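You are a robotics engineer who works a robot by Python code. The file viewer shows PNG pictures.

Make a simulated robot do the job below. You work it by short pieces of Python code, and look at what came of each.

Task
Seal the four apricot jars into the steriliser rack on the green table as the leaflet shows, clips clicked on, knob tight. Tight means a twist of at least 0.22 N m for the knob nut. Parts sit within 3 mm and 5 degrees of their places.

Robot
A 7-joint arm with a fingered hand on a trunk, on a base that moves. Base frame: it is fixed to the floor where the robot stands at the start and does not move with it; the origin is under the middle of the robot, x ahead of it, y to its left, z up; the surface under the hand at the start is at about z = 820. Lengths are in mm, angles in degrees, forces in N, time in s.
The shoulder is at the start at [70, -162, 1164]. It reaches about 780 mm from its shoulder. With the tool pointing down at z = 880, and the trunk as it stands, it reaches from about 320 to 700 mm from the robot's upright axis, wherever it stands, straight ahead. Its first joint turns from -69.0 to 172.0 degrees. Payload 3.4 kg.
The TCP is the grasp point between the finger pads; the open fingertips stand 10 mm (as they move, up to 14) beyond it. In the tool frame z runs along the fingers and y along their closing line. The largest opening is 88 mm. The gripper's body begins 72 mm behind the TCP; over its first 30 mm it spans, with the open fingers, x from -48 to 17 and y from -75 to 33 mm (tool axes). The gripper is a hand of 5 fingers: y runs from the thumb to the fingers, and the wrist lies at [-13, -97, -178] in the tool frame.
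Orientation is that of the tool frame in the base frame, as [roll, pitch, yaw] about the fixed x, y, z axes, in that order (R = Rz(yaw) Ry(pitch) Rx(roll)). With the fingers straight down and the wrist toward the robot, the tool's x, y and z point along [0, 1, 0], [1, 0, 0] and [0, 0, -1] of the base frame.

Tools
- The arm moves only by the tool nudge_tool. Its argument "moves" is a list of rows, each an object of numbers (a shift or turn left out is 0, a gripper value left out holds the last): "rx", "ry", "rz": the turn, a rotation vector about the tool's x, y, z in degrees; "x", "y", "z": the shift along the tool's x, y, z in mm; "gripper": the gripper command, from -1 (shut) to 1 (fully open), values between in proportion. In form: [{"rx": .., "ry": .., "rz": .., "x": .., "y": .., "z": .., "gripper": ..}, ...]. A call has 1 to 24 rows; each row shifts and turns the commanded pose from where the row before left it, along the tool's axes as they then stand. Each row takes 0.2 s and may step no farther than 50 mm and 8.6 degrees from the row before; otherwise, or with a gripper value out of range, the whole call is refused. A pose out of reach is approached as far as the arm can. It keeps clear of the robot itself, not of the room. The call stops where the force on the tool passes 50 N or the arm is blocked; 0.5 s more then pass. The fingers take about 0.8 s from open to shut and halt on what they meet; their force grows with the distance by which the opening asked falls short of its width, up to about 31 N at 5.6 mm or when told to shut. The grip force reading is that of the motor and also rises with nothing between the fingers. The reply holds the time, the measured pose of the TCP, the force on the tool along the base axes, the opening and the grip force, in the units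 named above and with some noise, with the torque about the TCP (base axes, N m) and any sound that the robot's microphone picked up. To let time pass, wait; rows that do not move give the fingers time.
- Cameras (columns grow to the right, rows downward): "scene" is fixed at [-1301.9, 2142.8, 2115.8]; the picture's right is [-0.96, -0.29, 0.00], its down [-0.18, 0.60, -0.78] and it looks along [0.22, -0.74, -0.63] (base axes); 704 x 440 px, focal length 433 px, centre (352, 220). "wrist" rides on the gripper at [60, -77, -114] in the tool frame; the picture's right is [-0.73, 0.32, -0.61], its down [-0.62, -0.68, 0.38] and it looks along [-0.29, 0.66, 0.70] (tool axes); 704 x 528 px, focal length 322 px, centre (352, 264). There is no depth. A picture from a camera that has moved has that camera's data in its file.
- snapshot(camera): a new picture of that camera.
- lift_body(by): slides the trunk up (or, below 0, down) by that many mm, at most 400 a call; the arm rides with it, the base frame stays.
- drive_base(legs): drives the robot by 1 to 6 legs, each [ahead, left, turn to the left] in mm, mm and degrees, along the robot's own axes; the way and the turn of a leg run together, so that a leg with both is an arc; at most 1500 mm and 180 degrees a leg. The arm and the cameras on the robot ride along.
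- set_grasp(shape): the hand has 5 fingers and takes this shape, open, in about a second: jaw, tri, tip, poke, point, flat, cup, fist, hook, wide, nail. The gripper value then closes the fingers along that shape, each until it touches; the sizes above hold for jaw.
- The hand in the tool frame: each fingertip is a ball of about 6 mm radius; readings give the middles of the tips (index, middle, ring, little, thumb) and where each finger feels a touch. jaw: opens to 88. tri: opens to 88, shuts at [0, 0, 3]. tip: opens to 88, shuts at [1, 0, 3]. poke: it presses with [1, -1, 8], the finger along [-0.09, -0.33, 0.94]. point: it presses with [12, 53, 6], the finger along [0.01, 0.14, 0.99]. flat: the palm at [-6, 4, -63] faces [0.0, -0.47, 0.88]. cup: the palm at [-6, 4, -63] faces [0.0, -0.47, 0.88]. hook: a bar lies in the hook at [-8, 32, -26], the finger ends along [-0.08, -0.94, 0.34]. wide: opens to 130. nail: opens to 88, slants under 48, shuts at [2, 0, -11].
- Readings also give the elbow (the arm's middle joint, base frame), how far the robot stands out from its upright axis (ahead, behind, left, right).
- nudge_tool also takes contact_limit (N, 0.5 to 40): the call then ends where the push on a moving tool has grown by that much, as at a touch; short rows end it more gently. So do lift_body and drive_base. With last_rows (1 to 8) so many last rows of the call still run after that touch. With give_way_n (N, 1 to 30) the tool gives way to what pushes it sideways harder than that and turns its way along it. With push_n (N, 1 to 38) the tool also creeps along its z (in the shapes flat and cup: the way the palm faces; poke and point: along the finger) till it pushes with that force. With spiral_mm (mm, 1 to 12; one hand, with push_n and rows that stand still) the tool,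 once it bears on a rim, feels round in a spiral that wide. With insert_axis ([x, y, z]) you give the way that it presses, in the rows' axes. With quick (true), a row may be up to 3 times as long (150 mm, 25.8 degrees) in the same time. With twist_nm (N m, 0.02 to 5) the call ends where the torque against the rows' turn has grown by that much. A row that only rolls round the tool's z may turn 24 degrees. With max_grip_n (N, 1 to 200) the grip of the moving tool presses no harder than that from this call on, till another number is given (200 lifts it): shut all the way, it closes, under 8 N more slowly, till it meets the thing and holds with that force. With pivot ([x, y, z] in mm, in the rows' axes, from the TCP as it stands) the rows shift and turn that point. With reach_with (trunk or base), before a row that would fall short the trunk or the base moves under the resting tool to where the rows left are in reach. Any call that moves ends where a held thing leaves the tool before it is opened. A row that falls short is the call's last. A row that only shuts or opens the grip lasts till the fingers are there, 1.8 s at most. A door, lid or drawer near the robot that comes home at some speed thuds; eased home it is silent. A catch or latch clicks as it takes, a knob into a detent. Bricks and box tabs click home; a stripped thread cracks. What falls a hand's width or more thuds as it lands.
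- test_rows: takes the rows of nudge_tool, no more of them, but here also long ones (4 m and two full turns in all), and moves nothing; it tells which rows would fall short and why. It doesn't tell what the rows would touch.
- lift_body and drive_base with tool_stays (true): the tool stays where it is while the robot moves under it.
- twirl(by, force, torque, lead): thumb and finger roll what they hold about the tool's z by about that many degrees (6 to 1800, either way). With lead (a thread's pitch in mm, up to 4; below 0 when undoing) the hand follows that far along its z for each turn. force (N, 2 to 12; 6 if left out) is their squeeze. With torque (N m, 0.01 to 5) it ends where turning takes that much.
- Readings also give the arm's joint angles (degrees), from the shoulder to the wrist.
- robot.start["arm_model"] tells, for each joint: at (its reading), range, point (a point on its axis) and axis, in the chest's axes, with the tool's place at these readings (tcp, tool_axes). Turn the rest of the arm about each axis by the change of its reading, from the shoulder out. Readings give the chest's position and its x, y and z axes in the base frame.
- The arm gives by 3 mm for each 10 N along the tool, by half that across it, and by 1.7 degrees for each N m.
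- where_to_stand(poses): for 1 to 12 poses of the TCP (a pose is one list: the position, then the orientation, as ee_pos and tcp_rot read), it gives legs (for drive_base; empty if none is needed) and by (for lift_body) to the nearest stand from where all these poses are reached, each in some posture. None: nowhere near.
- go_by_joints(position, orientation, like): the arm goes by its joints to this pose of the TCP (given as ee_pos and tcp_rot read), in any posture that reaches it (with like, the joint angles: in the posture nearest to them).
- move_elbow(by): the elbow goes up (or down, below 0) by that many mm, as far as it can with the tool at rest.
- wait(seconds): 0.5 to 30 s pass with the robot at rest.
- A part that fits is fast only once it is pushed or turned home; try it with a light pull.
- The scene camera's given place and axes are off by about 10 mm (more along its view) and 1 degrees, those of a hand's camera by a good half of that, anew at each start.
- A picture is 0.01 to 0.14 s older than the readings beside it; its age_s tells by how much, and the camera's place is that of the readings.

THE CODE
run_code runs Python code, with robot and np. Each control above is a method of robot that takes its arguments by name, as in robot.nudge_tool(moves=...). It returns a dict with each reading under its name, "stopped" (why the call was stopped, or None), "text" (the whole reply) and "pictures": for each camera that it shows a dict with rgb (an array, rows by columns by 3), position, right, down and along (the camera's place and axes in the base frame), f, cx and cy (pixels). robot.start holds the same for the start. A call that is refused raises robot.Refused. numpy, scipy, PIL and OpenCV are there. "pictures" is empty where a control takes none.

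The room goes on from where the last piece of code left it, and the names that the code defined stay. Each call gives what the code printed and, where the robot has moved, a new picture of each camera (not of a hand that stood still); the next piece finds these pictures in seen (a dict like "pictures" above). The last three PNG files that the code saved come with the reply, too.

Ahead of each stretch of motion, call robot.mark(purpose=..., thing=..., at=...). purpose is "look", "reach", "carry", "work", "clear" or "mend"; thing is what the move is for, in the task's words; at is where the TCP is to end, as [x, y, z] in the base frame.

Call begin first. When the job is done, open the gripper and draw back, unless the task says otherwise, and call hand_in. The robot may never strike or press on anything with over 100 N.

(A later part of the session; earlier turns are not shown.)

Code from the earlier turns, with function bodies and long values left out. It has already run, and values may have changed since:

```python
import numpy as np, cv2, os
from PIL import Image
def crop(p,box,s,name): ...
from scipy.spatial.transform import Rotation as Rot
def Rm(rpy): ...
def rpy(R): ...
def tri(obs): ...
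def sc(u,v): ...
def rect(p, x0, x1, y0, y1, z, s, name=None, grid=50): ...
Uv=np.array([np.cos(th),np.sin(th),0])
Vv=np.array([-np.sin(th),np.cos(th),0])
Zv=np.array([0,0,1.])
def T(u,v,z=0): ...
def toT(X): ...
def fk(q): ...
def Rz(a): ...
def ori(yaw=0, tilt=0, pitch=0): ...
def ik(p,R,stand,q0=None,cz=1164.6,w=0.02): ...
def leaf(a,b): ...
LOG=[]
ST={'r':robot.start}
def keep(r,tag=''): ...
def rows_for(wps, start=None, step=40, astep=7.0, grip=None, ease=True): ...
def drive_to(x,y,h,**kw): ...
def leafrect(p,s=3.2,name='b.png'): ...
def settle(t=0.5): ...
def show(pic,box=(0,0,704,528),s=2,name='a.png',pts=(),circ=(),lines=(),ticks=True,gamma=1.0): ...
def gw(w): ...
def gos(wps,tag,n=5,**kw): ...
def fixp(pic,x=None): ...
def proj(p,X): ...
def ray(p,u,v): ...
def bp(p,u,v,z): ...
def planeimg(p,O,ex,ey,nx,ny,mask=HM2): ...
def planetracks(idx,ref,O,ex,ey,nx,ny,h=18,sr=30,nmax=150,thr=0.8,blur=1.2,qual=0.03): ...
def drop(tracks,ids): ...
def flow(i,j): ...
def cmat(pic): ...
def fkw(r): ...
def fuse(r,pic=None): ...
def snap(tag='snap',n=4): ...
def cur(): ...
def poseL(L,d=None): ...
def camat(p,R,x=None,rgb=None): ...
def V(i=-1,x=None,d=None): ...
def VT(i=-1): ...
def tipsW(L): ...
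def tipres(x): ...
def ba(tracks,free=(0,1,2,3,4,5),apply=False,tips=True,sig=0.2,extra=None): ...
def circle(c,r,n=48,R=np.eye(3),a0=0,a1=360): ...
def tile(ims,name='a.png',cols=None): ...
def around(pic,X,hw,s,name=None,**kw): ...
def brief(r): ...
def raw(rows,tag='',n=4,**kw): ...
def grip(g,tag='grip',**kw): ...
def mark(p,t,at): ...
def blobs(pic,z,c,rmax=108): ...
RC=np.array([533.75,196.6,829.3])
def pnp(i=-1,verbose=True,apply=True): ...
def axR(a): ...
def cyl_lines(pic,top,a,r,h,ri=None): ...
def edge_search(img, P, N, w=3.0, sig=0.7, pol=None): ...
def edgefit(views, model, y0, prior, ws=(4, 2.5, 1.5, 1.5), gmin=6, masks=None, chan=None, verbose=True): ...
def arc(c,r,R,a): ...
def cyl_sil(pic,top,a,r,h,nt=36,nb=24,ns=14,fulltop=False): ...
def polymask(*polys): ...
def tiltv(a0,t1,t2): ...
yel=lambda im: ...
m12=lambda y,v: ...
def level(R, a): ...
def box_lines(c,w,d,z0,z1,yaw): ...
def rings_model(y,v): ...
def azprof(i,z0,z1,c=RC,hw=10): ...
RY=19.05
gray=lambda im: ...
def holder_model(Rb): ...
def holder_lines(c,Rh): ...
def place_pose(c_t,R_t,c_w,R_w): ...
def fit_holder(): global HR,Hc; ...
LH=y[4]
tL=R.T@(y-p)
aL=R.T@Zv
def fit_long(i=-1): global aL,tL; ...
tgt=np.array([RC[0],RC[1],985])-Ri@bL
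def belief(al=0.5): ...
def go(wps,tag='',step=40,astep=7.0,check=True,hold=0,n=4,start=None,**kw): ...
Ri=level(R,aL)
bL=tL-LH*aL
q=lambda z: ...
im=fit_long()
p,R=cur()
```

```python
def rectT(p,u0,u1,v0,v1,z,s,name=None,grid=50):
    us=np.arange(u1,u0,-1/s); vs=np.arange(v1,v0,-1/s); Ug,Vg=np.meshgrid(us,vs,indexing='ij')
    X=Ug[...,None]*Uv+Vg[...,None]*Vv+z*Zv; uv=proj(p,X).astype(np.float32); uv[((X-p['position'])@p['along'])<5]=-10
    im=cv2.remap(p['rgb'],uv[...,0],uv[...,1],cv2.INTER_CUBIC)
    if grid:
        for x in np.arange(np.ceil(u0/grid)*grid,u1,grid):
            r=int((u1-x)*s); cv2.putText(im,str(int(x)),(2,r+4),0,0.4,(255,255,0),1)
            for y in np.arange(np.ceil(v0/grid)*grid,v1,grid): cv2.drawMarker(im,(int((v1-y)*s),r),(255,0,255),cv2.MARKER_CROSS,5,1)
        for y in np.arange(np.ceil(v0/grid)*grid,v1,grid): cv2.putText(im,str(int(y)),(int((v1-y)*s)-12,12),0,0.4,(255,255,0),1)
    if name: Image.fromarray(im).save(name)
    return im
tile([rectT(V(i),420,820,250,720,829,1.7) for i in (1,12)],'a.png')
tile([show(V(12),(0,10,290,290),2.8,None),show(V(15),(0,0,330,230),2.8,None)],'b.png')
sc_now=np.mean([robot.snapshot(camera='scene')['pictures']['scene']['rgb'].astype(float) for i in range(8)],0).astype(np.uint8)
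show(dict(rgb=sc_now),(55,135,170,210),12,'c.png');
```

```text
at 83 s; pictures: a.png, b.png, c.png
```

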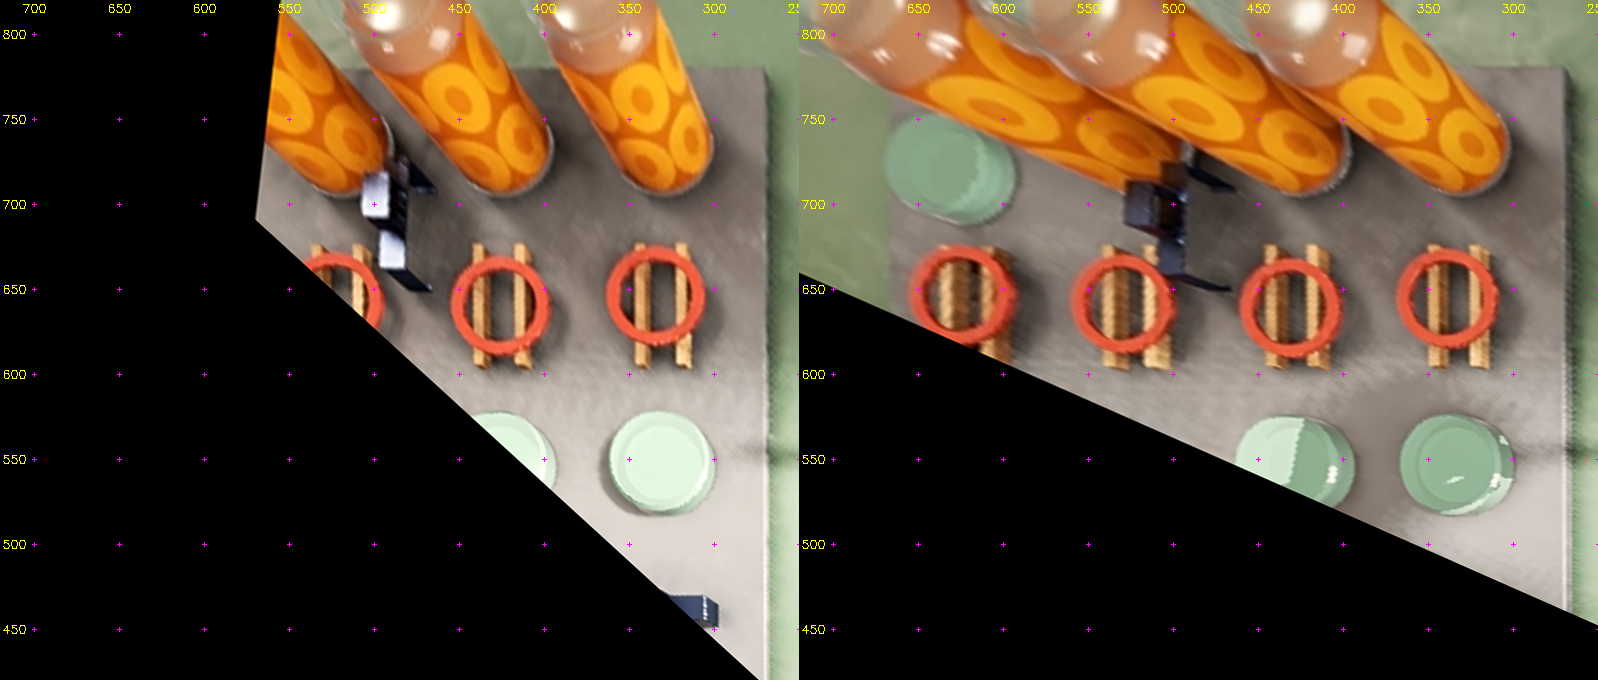

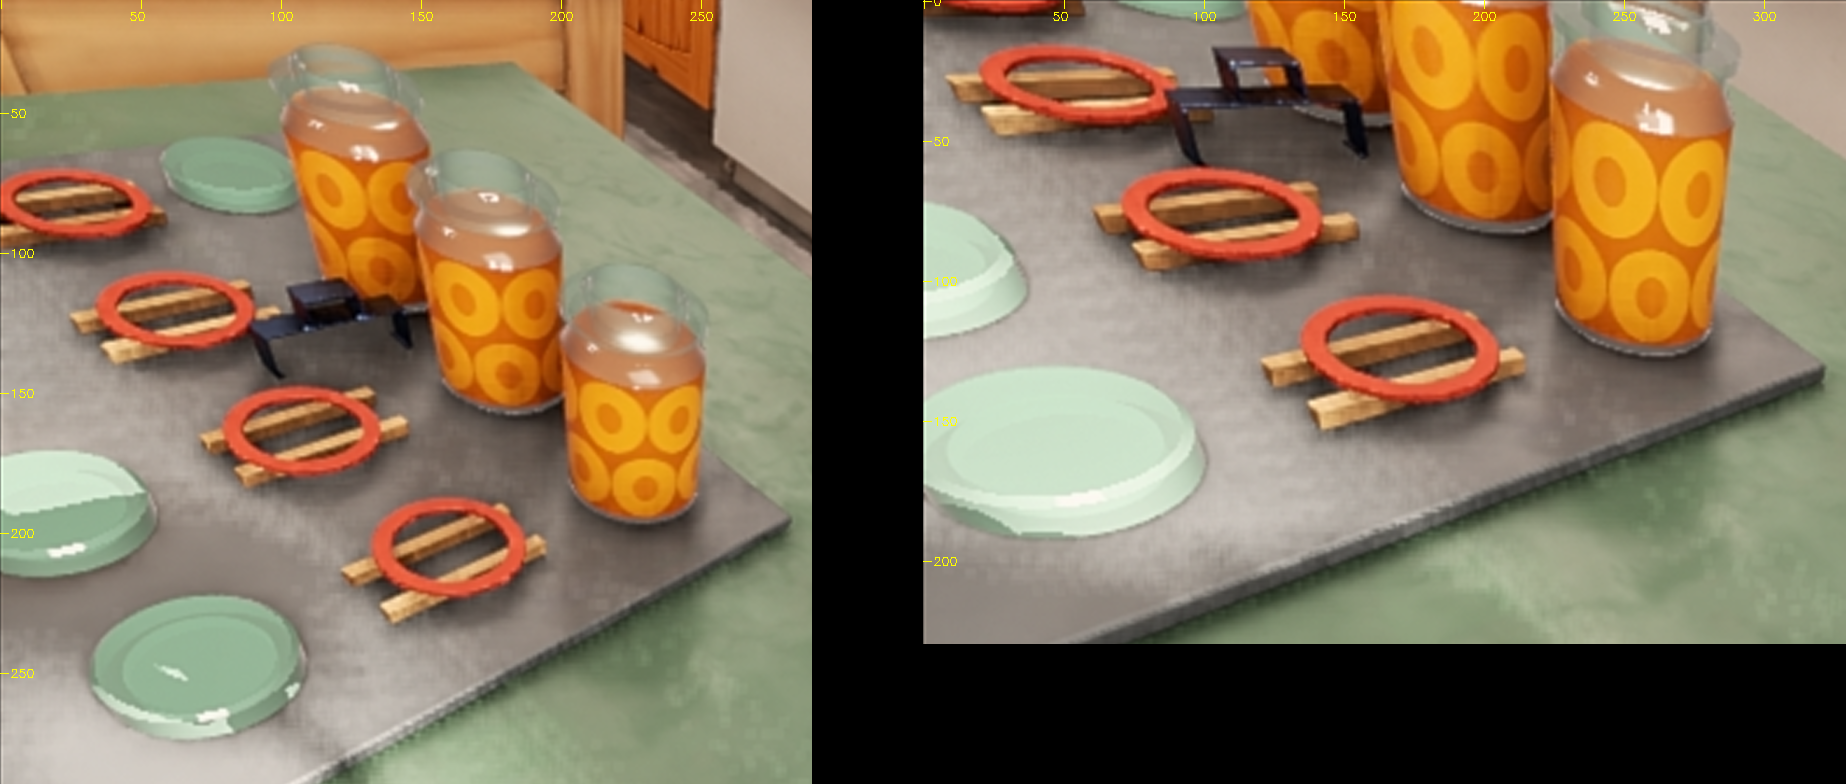

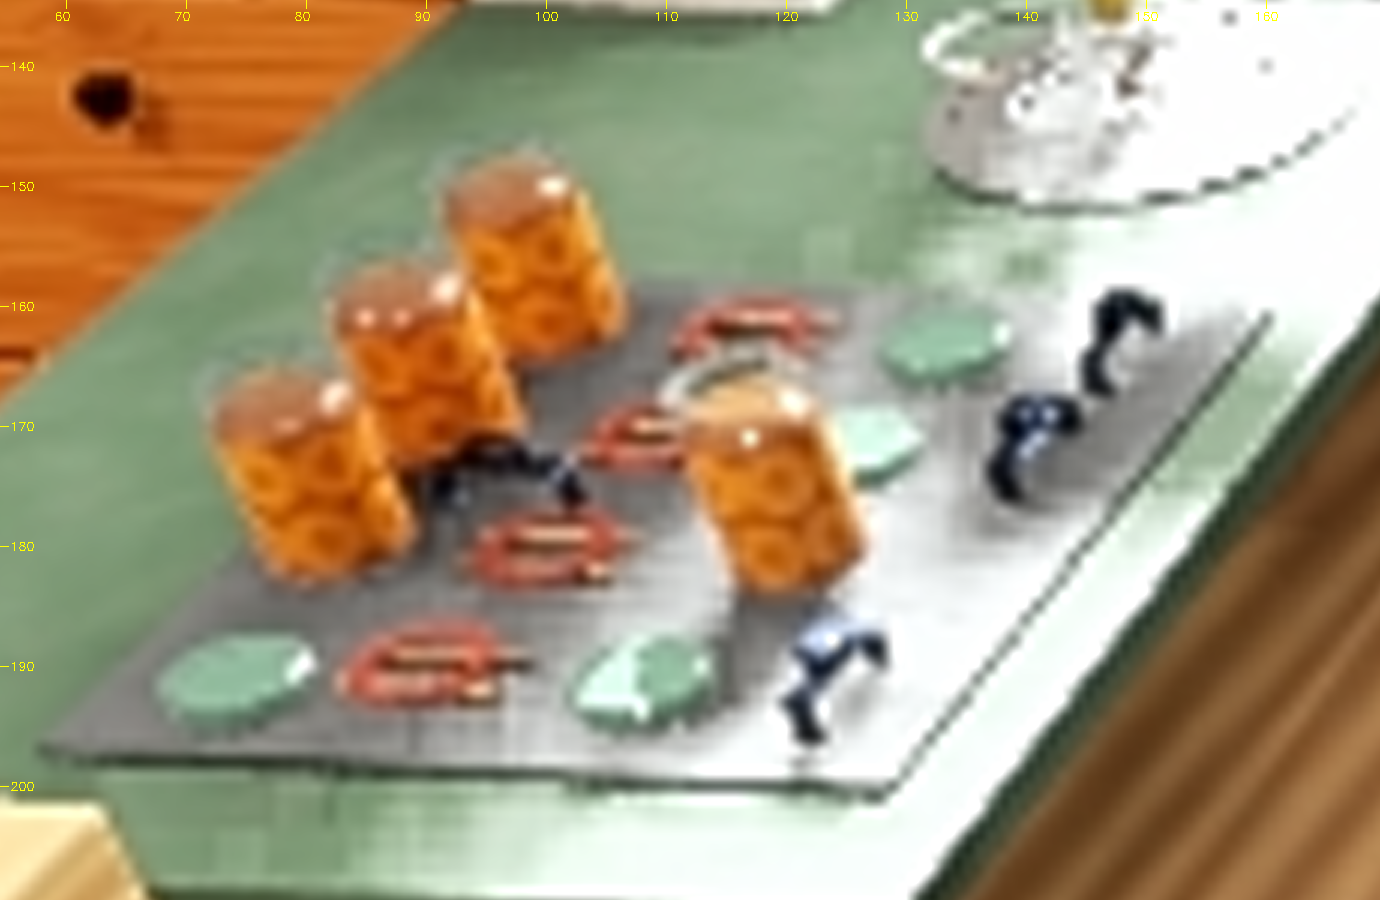

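```python
SL=[RC+62*np.array([np.cos(a),np.sin(a),0]) for a in np.radians(RY+90*np.arange(4))]; print(toT(np.array(SL)))
def at(X,z): return np.array([X[0],X[1],z],float)
poses=[('J1',T(733,328,925),[0,15]),('J3',T(733,517,925),[15,30]),('J3hi',T(733,517,1030),[15,30]),('J4',T(547,517,925),[15,35]),('R4',T(640,611,840),[30,45]),('L4',T(728,611,836),[30,45]),('L1',T(547,328,836),[0,15]),
 ('C1',T(455,328,860),[12.5]),('C1hi',T(455,328,930),[12.5]),('C2',T(455,422,860),[12.5]),('C3',T(455,611,860),[12.5]),('C4a',T(680,470,860),[102.5]),('C4b',T(680,470,860),[-77.5])]
poses+=[('S%d'%k,at(SL[k],925),[-26]) for k in range(4)]+[('S%dh'%k,at(SL[k],1090),[-26]) for k in (0,2,3)]+[('Sc%d'%k,at(SL[k],965),[19]) for k in range(4)]
q0=ST['r']['joint angles']
for u0,v0,h,cz in [(85,480,12.5,1164),(85,480,22.5,1164),(85,440,12.5,1164),(85,480,12.5,1204)]:
    s=''
    for n,p,yaws in poses:
        o=[ik(p,ori(y_,0),(*T(u0,v0)[:2],h),q0,cz) for y_ in yaws]; o=[(m if e<2 else -e) for q_,e,m,el in o]; s+=f' {n}:{max(o):.0f}'
    print(u0,v0,h,cz,s)
```

```text
[[625.25  83.49 829.3 ]
 [556.58 138.01 829.3 ]
 [502.05  69.34 829.3 ]
 [570.72  14.82 829.3 ]]
85 480 12.5 1164  J1:31 J3:33 J3hi:25 J4:19 R4:27 L4:10 L1:13 C1:1 C1hi:-60 C2:1 C3:8 C4a:-519 C4b:-109 S0:16 S1:7 S2:12 S3:20 S0h:5 S2h:-112 S3h:1 Sc0:0 Sc1:20 Sc2:4 Sc3:-83
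85 480 22.5 1164  J1:29 J3:31 J3hi:24 J4:15 R4:32 L4:29 L1:10 C1:-44 C1hi:-120 C2:-48 C3:8 C4a:-136 C4b:-83 S0:15 S1:5 S2:21 S3:26 S0h:-42 S2h:21 S3h:26 Sc0:-7 Sc1:23 Sc2:-8 Sc3:-101
85 440 12.5 1164  J1:30 J3:26 J3hi:25 J4:19 R4:19 L4:-32 L1:13 C1:0 C1hi:-52 C2:4 C3:3 C4a:-503 C4b:-111 S0:13 S1:4 S2:6 S3:16 S0h:4 S2h:-127 S3h:-3 Sc0:11 Sc1:26 Sc2:15 Sc3:-19
85 480 12.5 1204  J1:35 J3:32 J3hi:28 J4:18 R4:25 L4:-13 L1:8 C1:-16 C1hi:-24 C2:0 C3:6 C4a:-525 C4b:-70 S0:20 S1:10 S2:17 S3:25 S0h:7 S2h:-59 S3h:5 Sc0:1 Sc1:23 Sc2:6 Sc3:-88
at 83 s; pictures: none, as the robot has not moved
```

```python
p,R=cur()
mark('clear','long spacer sleeve',T(505,-25,1065))
grip(gw(44),'open')
go([(p+[0,0,30],R,None,20),(p+[0,-3,70],R),(T(505,-25,1065),ori(20,0),gw(80))],'up')
pnp()
mark('reach','apricot jar',T(547,517,925))
def drive_to(x,y,h,**kw):
    x0,y0,h0=ST['r']['robot x, y, heading']; dh=h-h0; a=np.radians(dh)
    d=Rz(-h0-dh/2)@np.array([x-x0,y-y0,0]); s=np.sinc(a/2/np.pi)
    r=robot.drive_base(legs=[[float(d[0]/s),float(d[1]/s),float(dh)]],**kw); ST['r']=r; ST['tgt']=None; snap('drive'); brief(r); print('   base',r['robot x, y, heading'],toT(np.r_[r['robot x, y, heading'][:2],0]),'log',len(LOG)-1); return r
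Image.fromarray(V()['rgb']).save('a.png')
drive_to(*T(80,475)[:2],14.7)
```

```text
t 84.9 stop None | pos [534.82 195.83 944.08] T [564.53  75.43 944.08] F [0.0, 0.5, 0.4] M [-0.01, -0.02, 0.02] w 44.5 gf 0.0 q [90, 5, -114, 92, -134, 58, -96]
    mean force : [-0.07, 0.27, 0.87]
   log 38 open
   tips [[7.3, 28.2, 2.8], [-7.1, 27.7, 2.8], [-20.5, -5.9, -47.0], [-31.3, -6.9, -52.5], [0.2, -28.3, 1.3]]
t 87.4 stop None | pos [ 498.75   84.   1063.26] T [ 505.11  -25.94 1063.26] F [-0.4, 0.7, 0.5] M [-0.01, -0.02, -0.02] w 80.6 gf 0.0 q [116, 19, -117, 123, -118, 69, -73]
   log 39 up err [ 0.31 -0.89 -1.74] [-0.12  0.08 -0.14]
pnp n 19 d [-0.08  0.11  0.63  0.06  0.02 -0.  ] med 0.08 max 0.36
t 90.3 stop None | pos [ 403.2   608.04 1064.57] T [ 525.25  506.36 1064.57] F [0.0, 0.4, 0.5] M [0.0, 0.0, -0.04] w 80.6 gf 0.0 q [116, 19, -117, 123, -118, 69, -73]
   base [-27.2, 467.0, 15.5] [ 74.52 461.82   0.  ] log 40
at 90 s; pictures: scene, wrist, a.png
```

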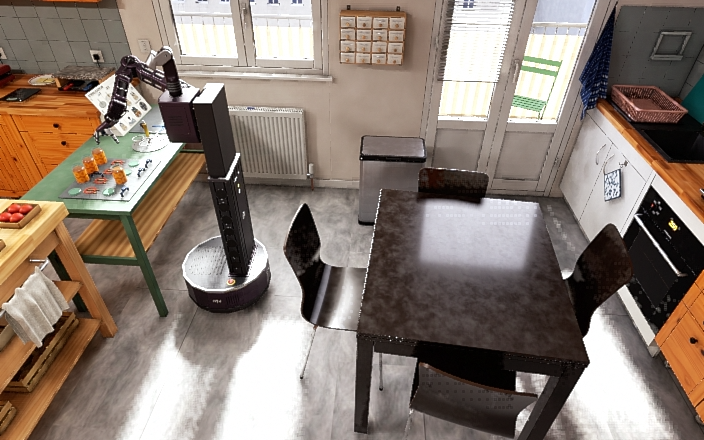

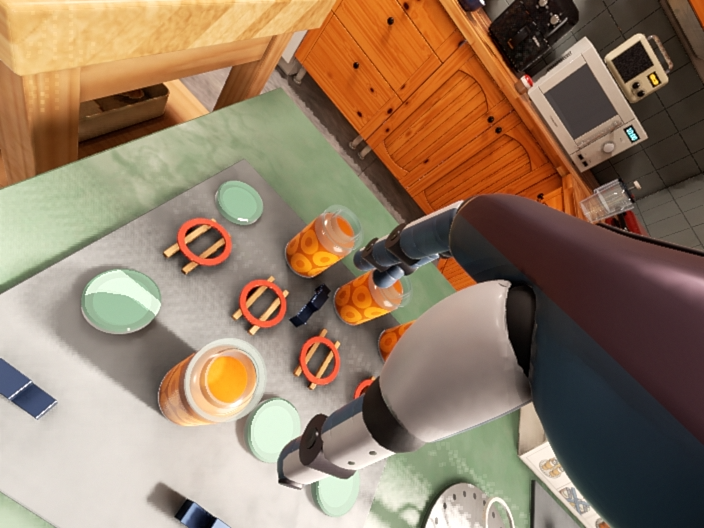

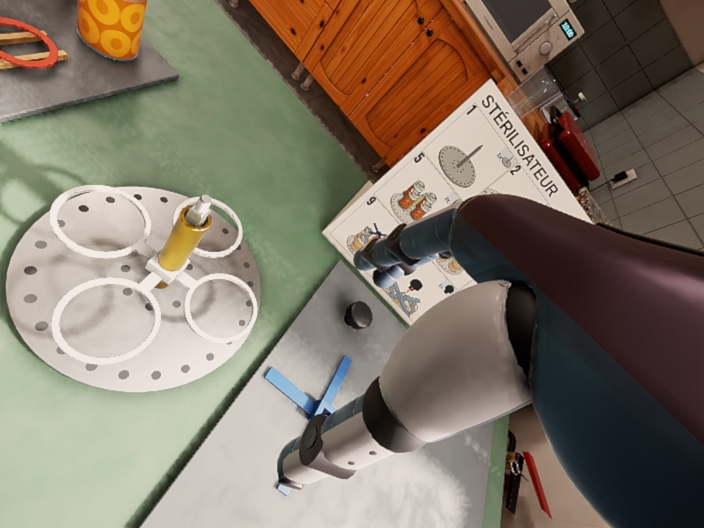

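```python
r=robot.lift_body(by=-80); ST['r']=r; snap('lowered',6); brief(r)
J=T(547,517,829)
tile([around(V(40),J+[0,0,55],70,5,None),around(V(41),J+[0,0,55],100,3.5,None)],'a.png')
tile([rectT(V(i),400,820,250,720,829,1.7) for i in (40,41)],'b.png')
show(V(25),(135,70,225,195),8,'c.png');
```

```text
t 91.8 stop None | pos [403.05 605.36 984.15] T [524.52 503.77 984.15] F [0.0, 0.0, 0.4] M [0.0, 0.0, 0.02] w 80.6 gf 0.1 q [116, 19, -117, 123, -118, 68, -73]
at 92 s; pictures: scene, wrist, a.png, b.png, c.png
```

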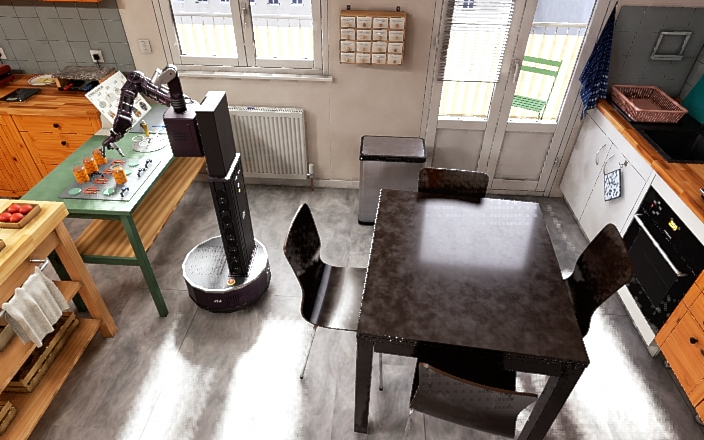

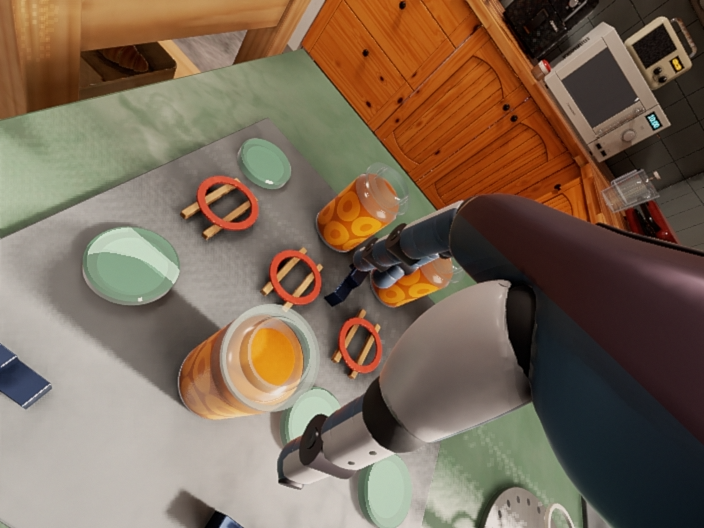

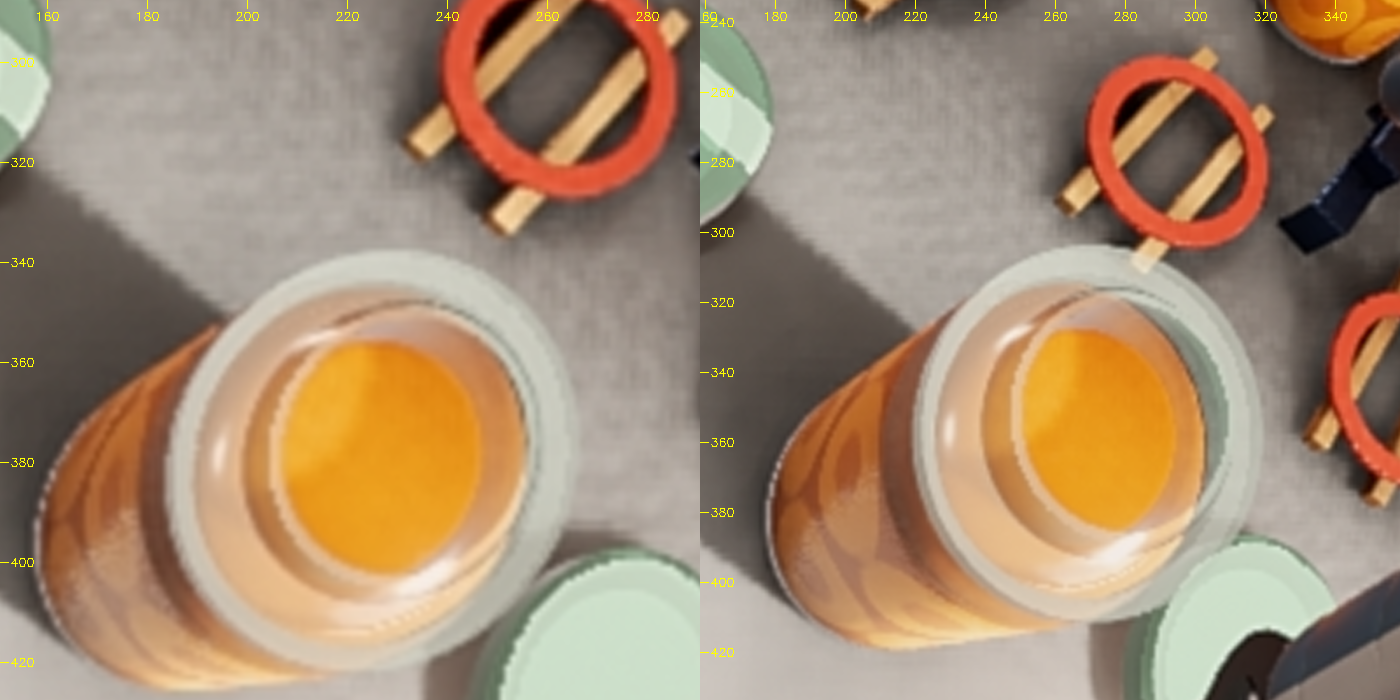

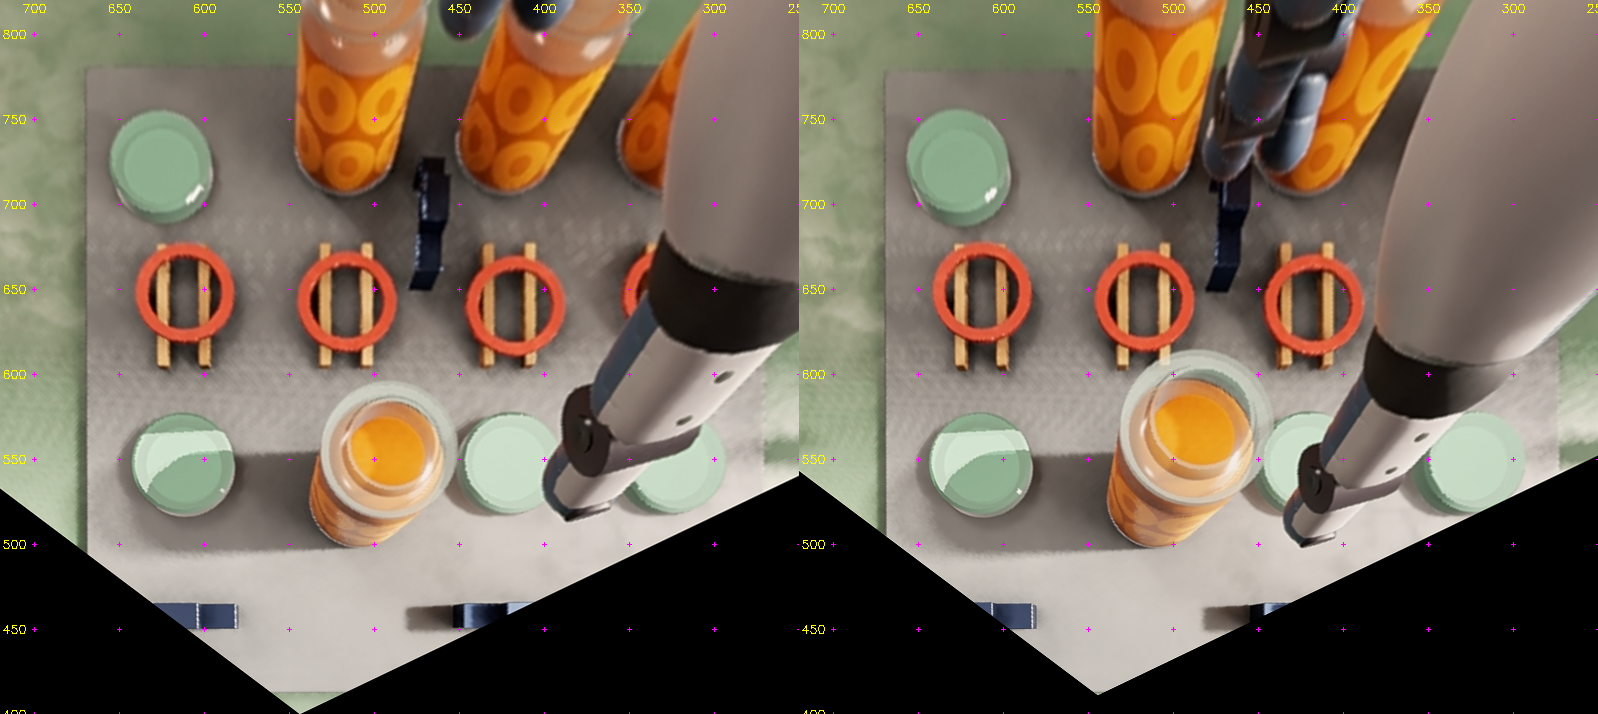

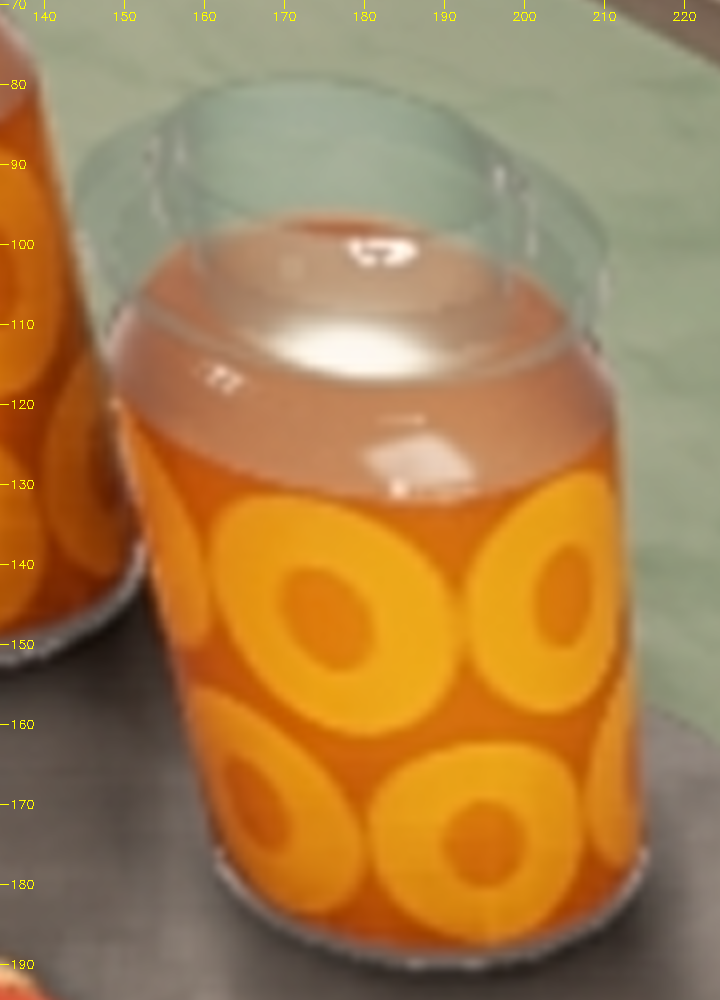

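```python
def circ_model(y,v):
    return arc(np.array(y[:3]),y[3],np.eye(3),np.radians(np.arange(0,360,5.)))
fc,e=tri([(V(40),225.3,379.5),(V(41),269,357)]); print(fc,e)
yf=edgefit([V(40),V(41)],circ_model,[*fc,28],[3,3,6,2],gmin=3)
def body_model(y,v):
    X,Tg=cyl_sil(v,np.array([y[0],y[1],y[2]+68]),Zv,y[3],68,nt=2,nb=30,ns=20); return X[2:],Tg[2:]
org=lambda im:np.stack([(im[...,0]-im[...,2])/(im[...,0]+im[...,2]+20)*200],-1)
yb=edgefit([V(40),V(41)],body_model,[yf[0],yf[1],831,28],[3,3,3,2],chan=org)
J1=T(733,328,831)
y1=edgefit([V(i) for i in (11,12,14,24,25,26,29,30,34)],body_model,[*J1,28],[3,3,3,2],chan=org); print(toT(y1[:3]))
def jar_lines(c,R=np.eye(3),prof=((28,0),(28,70),(20,88),(28,91),(28,95),(20,95),(20,103))): return [circle([0,0,h],r_)@R.T+c for r_,h in prof]
def sideview(v,c,hw=40,z0=820,z1=945,s=6):
    d=(c-v['position'])[:2]; d/=np.linalg.norm(d); sx=np.array([d[1],-d[0]])
    Sg,Z=np.meshgrid(np.arange(-hw,hw,1/s),np.arange(z1,z0,-1/s)); X=np.stack([c[0]+Sg*sx[0],c[1]+Sg*sx[1],Z],-1); uv=proj(v,X).astype(np.float32)
    im=cv2.remap(v['rgb'],uv[...,0],uv[...,1],cv2.INTER_CUBIC)
    for z in range(int(z0),int(z1),5): r=int((z1-z)*s); cv2.line(im,(0,r),(10 if z%10==0 else 5,r),(255,255,0),1); z%10==0 and cv2.putText(im,str(z),(12,r+4),0,0.35,(255,255,0),1)
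    for k in range(-hw,hw,5): cv2.line(im,(int((k+hw)*s),0),(int((k+hw)*s),12 if k%10==0 else 6),(255,255,0),1)
    return im
tile([sideview(V(i),y1[:3]) for i in (14,25,26)],'a.png')
tile([around(V(i),y1[:3]+[0,0,60],62,6,None,lines=jar_lines(np.r_[y1[:2],829])) for i in (14,25)],'b.png')
tile([around(V(i),np.r_[yf[:2],900],hw,700/2/hw,None,lines=jar_lines(np.r_[yf[:2],829])) for i,hw in ((40,66),(41,86))],'c.png')
```

```text
[406.73 610.3  908.2 ] [array([-0.3, -0.6]), array([0.4, 0.8])]
fit [403.57, 611.54, 912.11, 26.62] sd [0.26, 0.1, 0.65, 0.09] n 129 med 0.54
fit [406.16, 611.39, 829.03, 29.97] sd [0.62, 0.21, 2.0, 0.22] n 135 med 0.49
fit [643.37, 478.91, 834.86, 28.24] sd [0.16, 0.3, 0.27, 0.04] n 628 med 0.23
[731.78 328.31 834.86]
at 92 s; pictures: a.png, b.png, c.png
```

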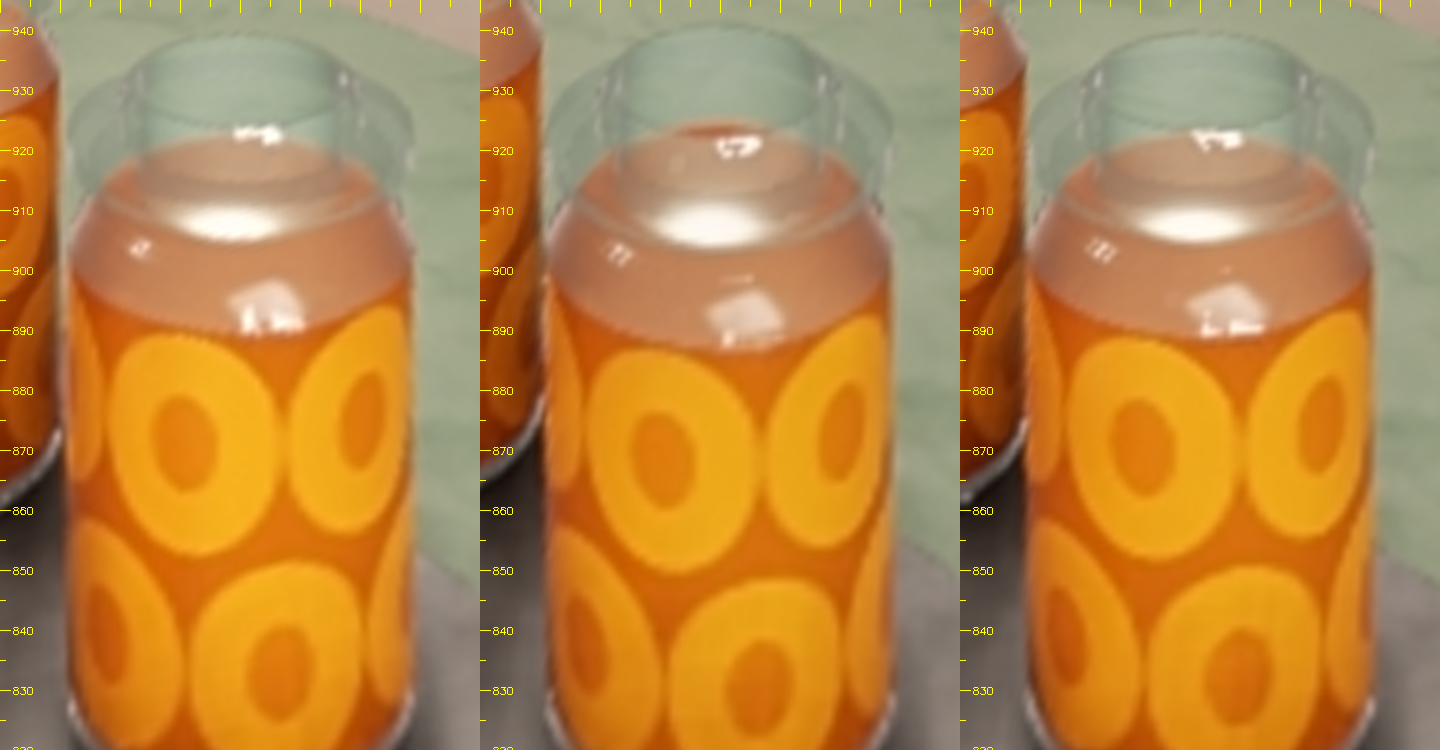

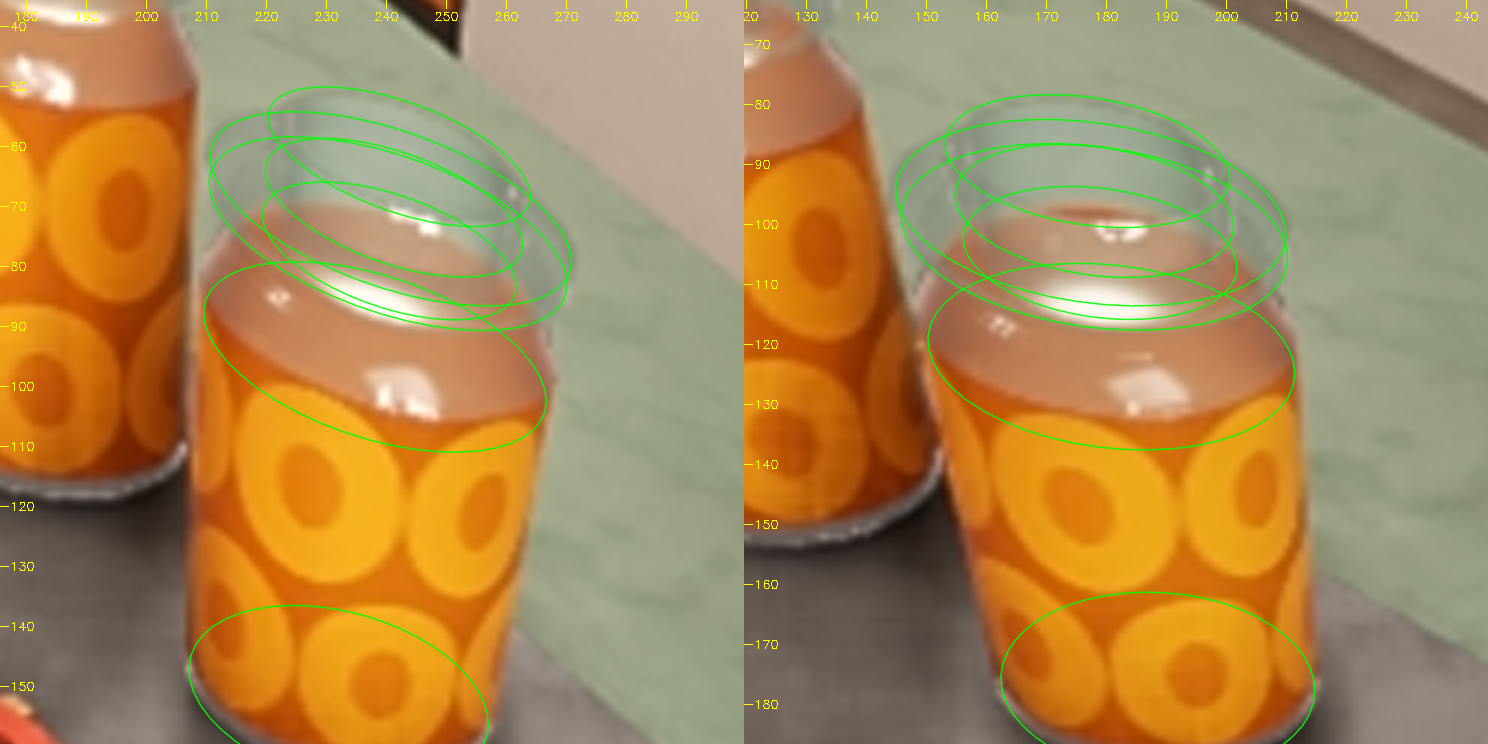

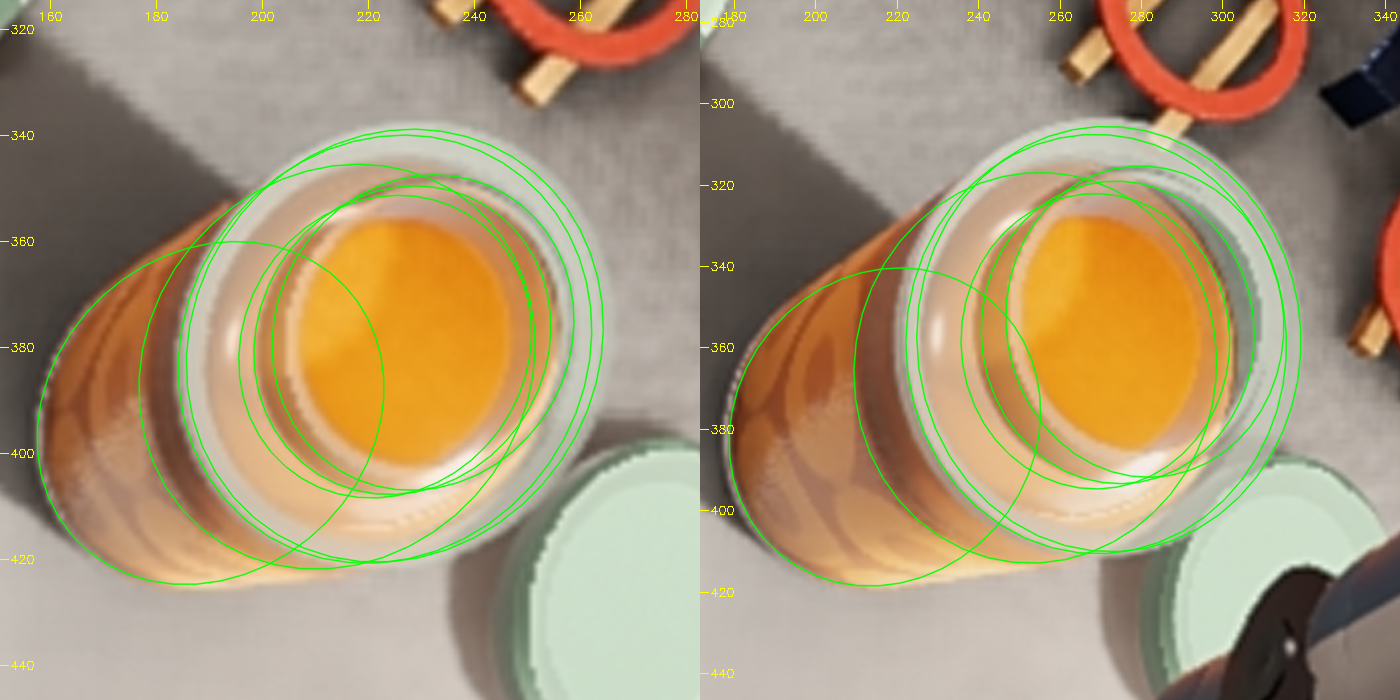

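```python
PROF=((28.8,3),(28.8,74),(29,90.5),(29,95),(20,103))
def jar_model(c,Rj,v):
    a=Rj[:,2]
    X1,T1=cyl_sil(v,c+a*72,a,28.6,68,nt=2,nb=30,ns=16)
    X2,T2=cyl_sil(v,c+a*95,a,29,4.5,nt=40,nb=30,ns=1)
    return np.vstack([X1[2:],X2]),np.vstack([T1[2:],T2])
HM4=cv2.dilate(polymask([(352,255),(400,222),(470,190),(704,220),(704,528),(600,528),(535,405),(400,458),(285,495),(272,460),(305,412),(378,380),(400,320),(400,295),(372,292)]),np.ones((5,5),np.uint8))
y=edgefit([V(41)],lambda y,v:jar_model(np.array(y),np.eye(3),v),[403.5,611.5,829],[3,3,1],gmin=3,masks=[HM4]); JC=y
im=around(V(41),JC+[0,0,65],86,4,None,lines=jar_lines(JC,prof=PROF))
Rg=ori(20,0); pg=at(JC,901)+0.5*Rg[:,1]
mark('reach','apricot jar',pg)
go([(pg+[0,0,50],Rg,gw(78)),(pg,Rg,None,18)],'at jar',step=25)
y=edgefit([V()],lambda y,v:jar_model(np.array(y),np.eye(3),v),JC,[3,3,1],gmin=3,masks=[HM4]); p,R=cur(); print('jar in tool',R.T@(y-p))
tile([im,around(V(),JC+[0,0,65],115,3,None,lines=jar_lines(y,prof=PROF))])
```

```text
fit [403.86, 612.03, 828.07] sd [0.07, 0.04, 0.17] n 132 med 0.32
t 93.5 stop None | pos [405.27 612.33 902.43] T [528.2  510.1  902.43] F [2.4, -3.0, 6.2] M [-0.06, 0.01, 0.01] w 79.7 gf 0.1 q [104, 15, -122, 119, -132, 69, -66]
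    touch : [None, None, [-18.8, -0.6, -28.9], None, None]
   log 42 at jar err [0.94 0.13 1.43] [-0.14 -0.07 -0.21]
fit [403.35, 612.29, 829.43] sd [0.09, 0.04, 0.17] n 77 med 0.25
jar in tool [ 0.81 -1.84 72.99]
at 94 s; pictures: scene, wrist, a.png
```

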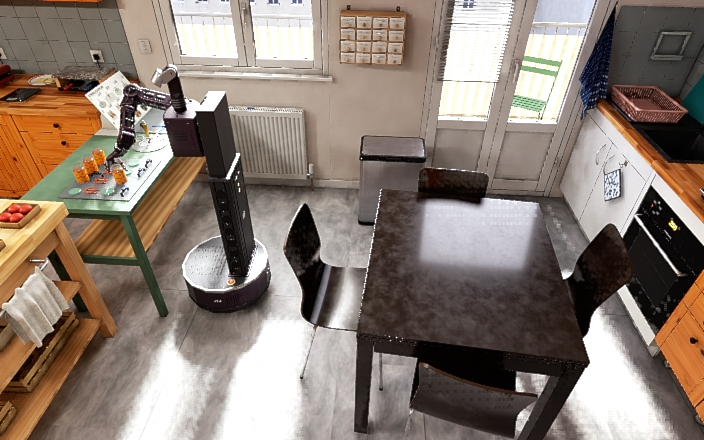

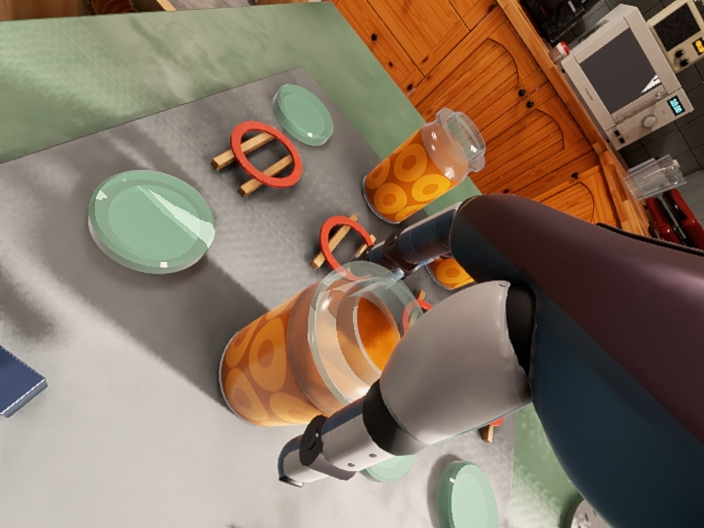

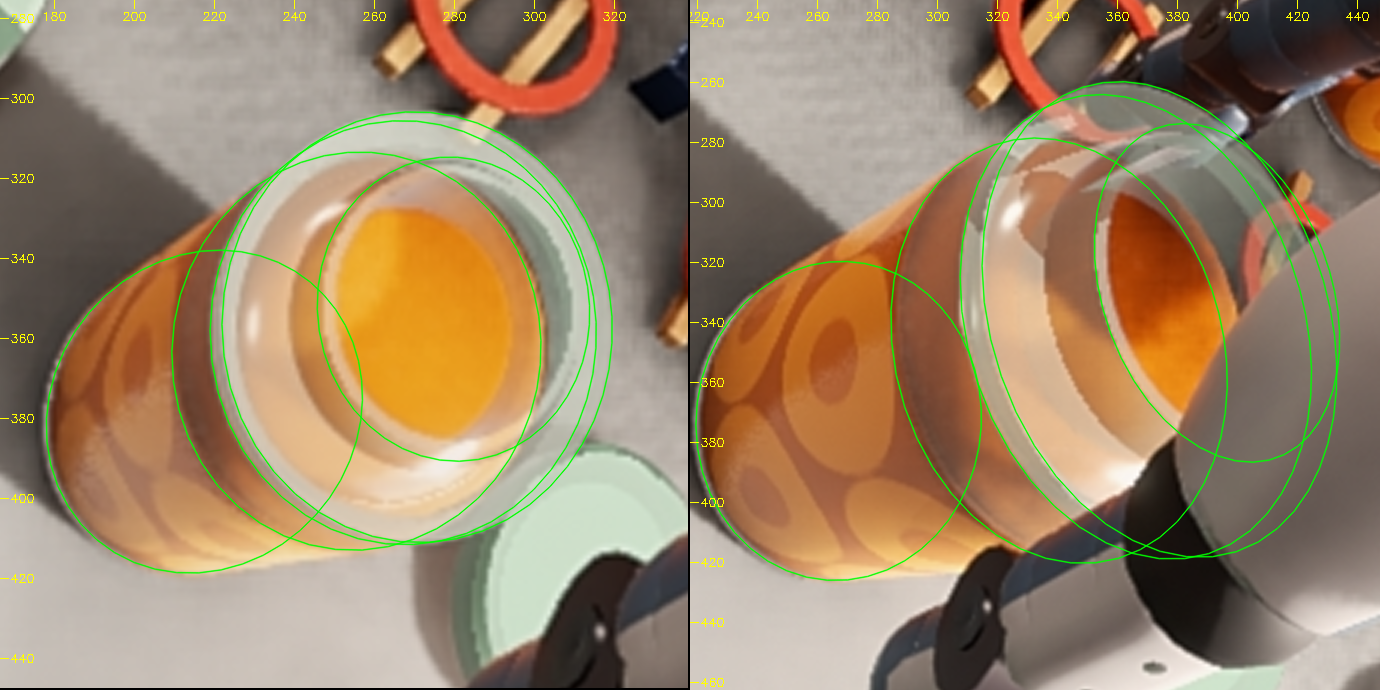

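```python
print(ST['r']['fingertips'])
JC=y.copy(); Rg=ori(20,-6); pg=at(JC,903)+0.8*Rg[:,1]
rows=rows_for([(pg,Rg)],start=(cur()[0]-[0,0,1.5],cur()[1]))
r=raw(rows+[{'x':0.0},{'gripper':-1.0}],'grip jar',max_grip_n=22); print(r['fingertips']); ST['tgt']=None
HM5=cv2.dilate(polymask([(345,262),(400,222),(470,190),(704,220),(704,528),(600,528),(535,405),(400,468),(290,462),(284,415),(318,398),(378,380),(400,320),(400,295),(372,300)]),np.ones((5,5),np.uint8))
y=edgefit([V()],lambda y,v:jar_model(np.array(y),np.eye(3),v),JC,[3,3,1],gmin=3,masks=[HM5]); p,R=cur(); jb=R.T@(y-p); ja=R.T@Zv; print('jar in tool',jb,ja)
around(V(),JC+[0,0,65],125,4,'a.png',lines=jar_lines(y,prof=PROF));
```

```text
[[6.9, 42.6, 5.2], [-7.0, 45.3, 2.5], [-21.2, -7.0, -48.5], [-31.3, -7.1, -50.9], [0.1, -45.9, 2.7]]
t 96.7 stop None | pos [404.04 613.38 901.72] T [527.22 511.4  901.72] F [-1.0, -0.2, 0.0] M [-0.07, 0.03, 0.05] w 49.9 gf 21.9 q [105, 11, -123, 117, -128, 72, -68]
    mean force : [0.27, -1.19, 0.64]
    touch : [[7.5, 31.1, -20.9], [-5.8, 28.7, 2.7], None, None, [1.7, -25.7, 2.2]]
   log 43 grip jar
[[6.9, 36.0, 4.3], [-7.6, 31.3, 2.8], [-20.7, -4.7, -54.1], [-30.3, -5.6, -58.4], [1.1, -28.6, 3.4]]
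fit [403.52, 613.77, 830.45] sd [0.2, 0.09, 0.29] n 38 med 0.73
jar in tool [ 7.83 -0.37 70.83] [-0.1   0.   -0.99]
at 97 s; pictures: scene, wrist, a.png
```

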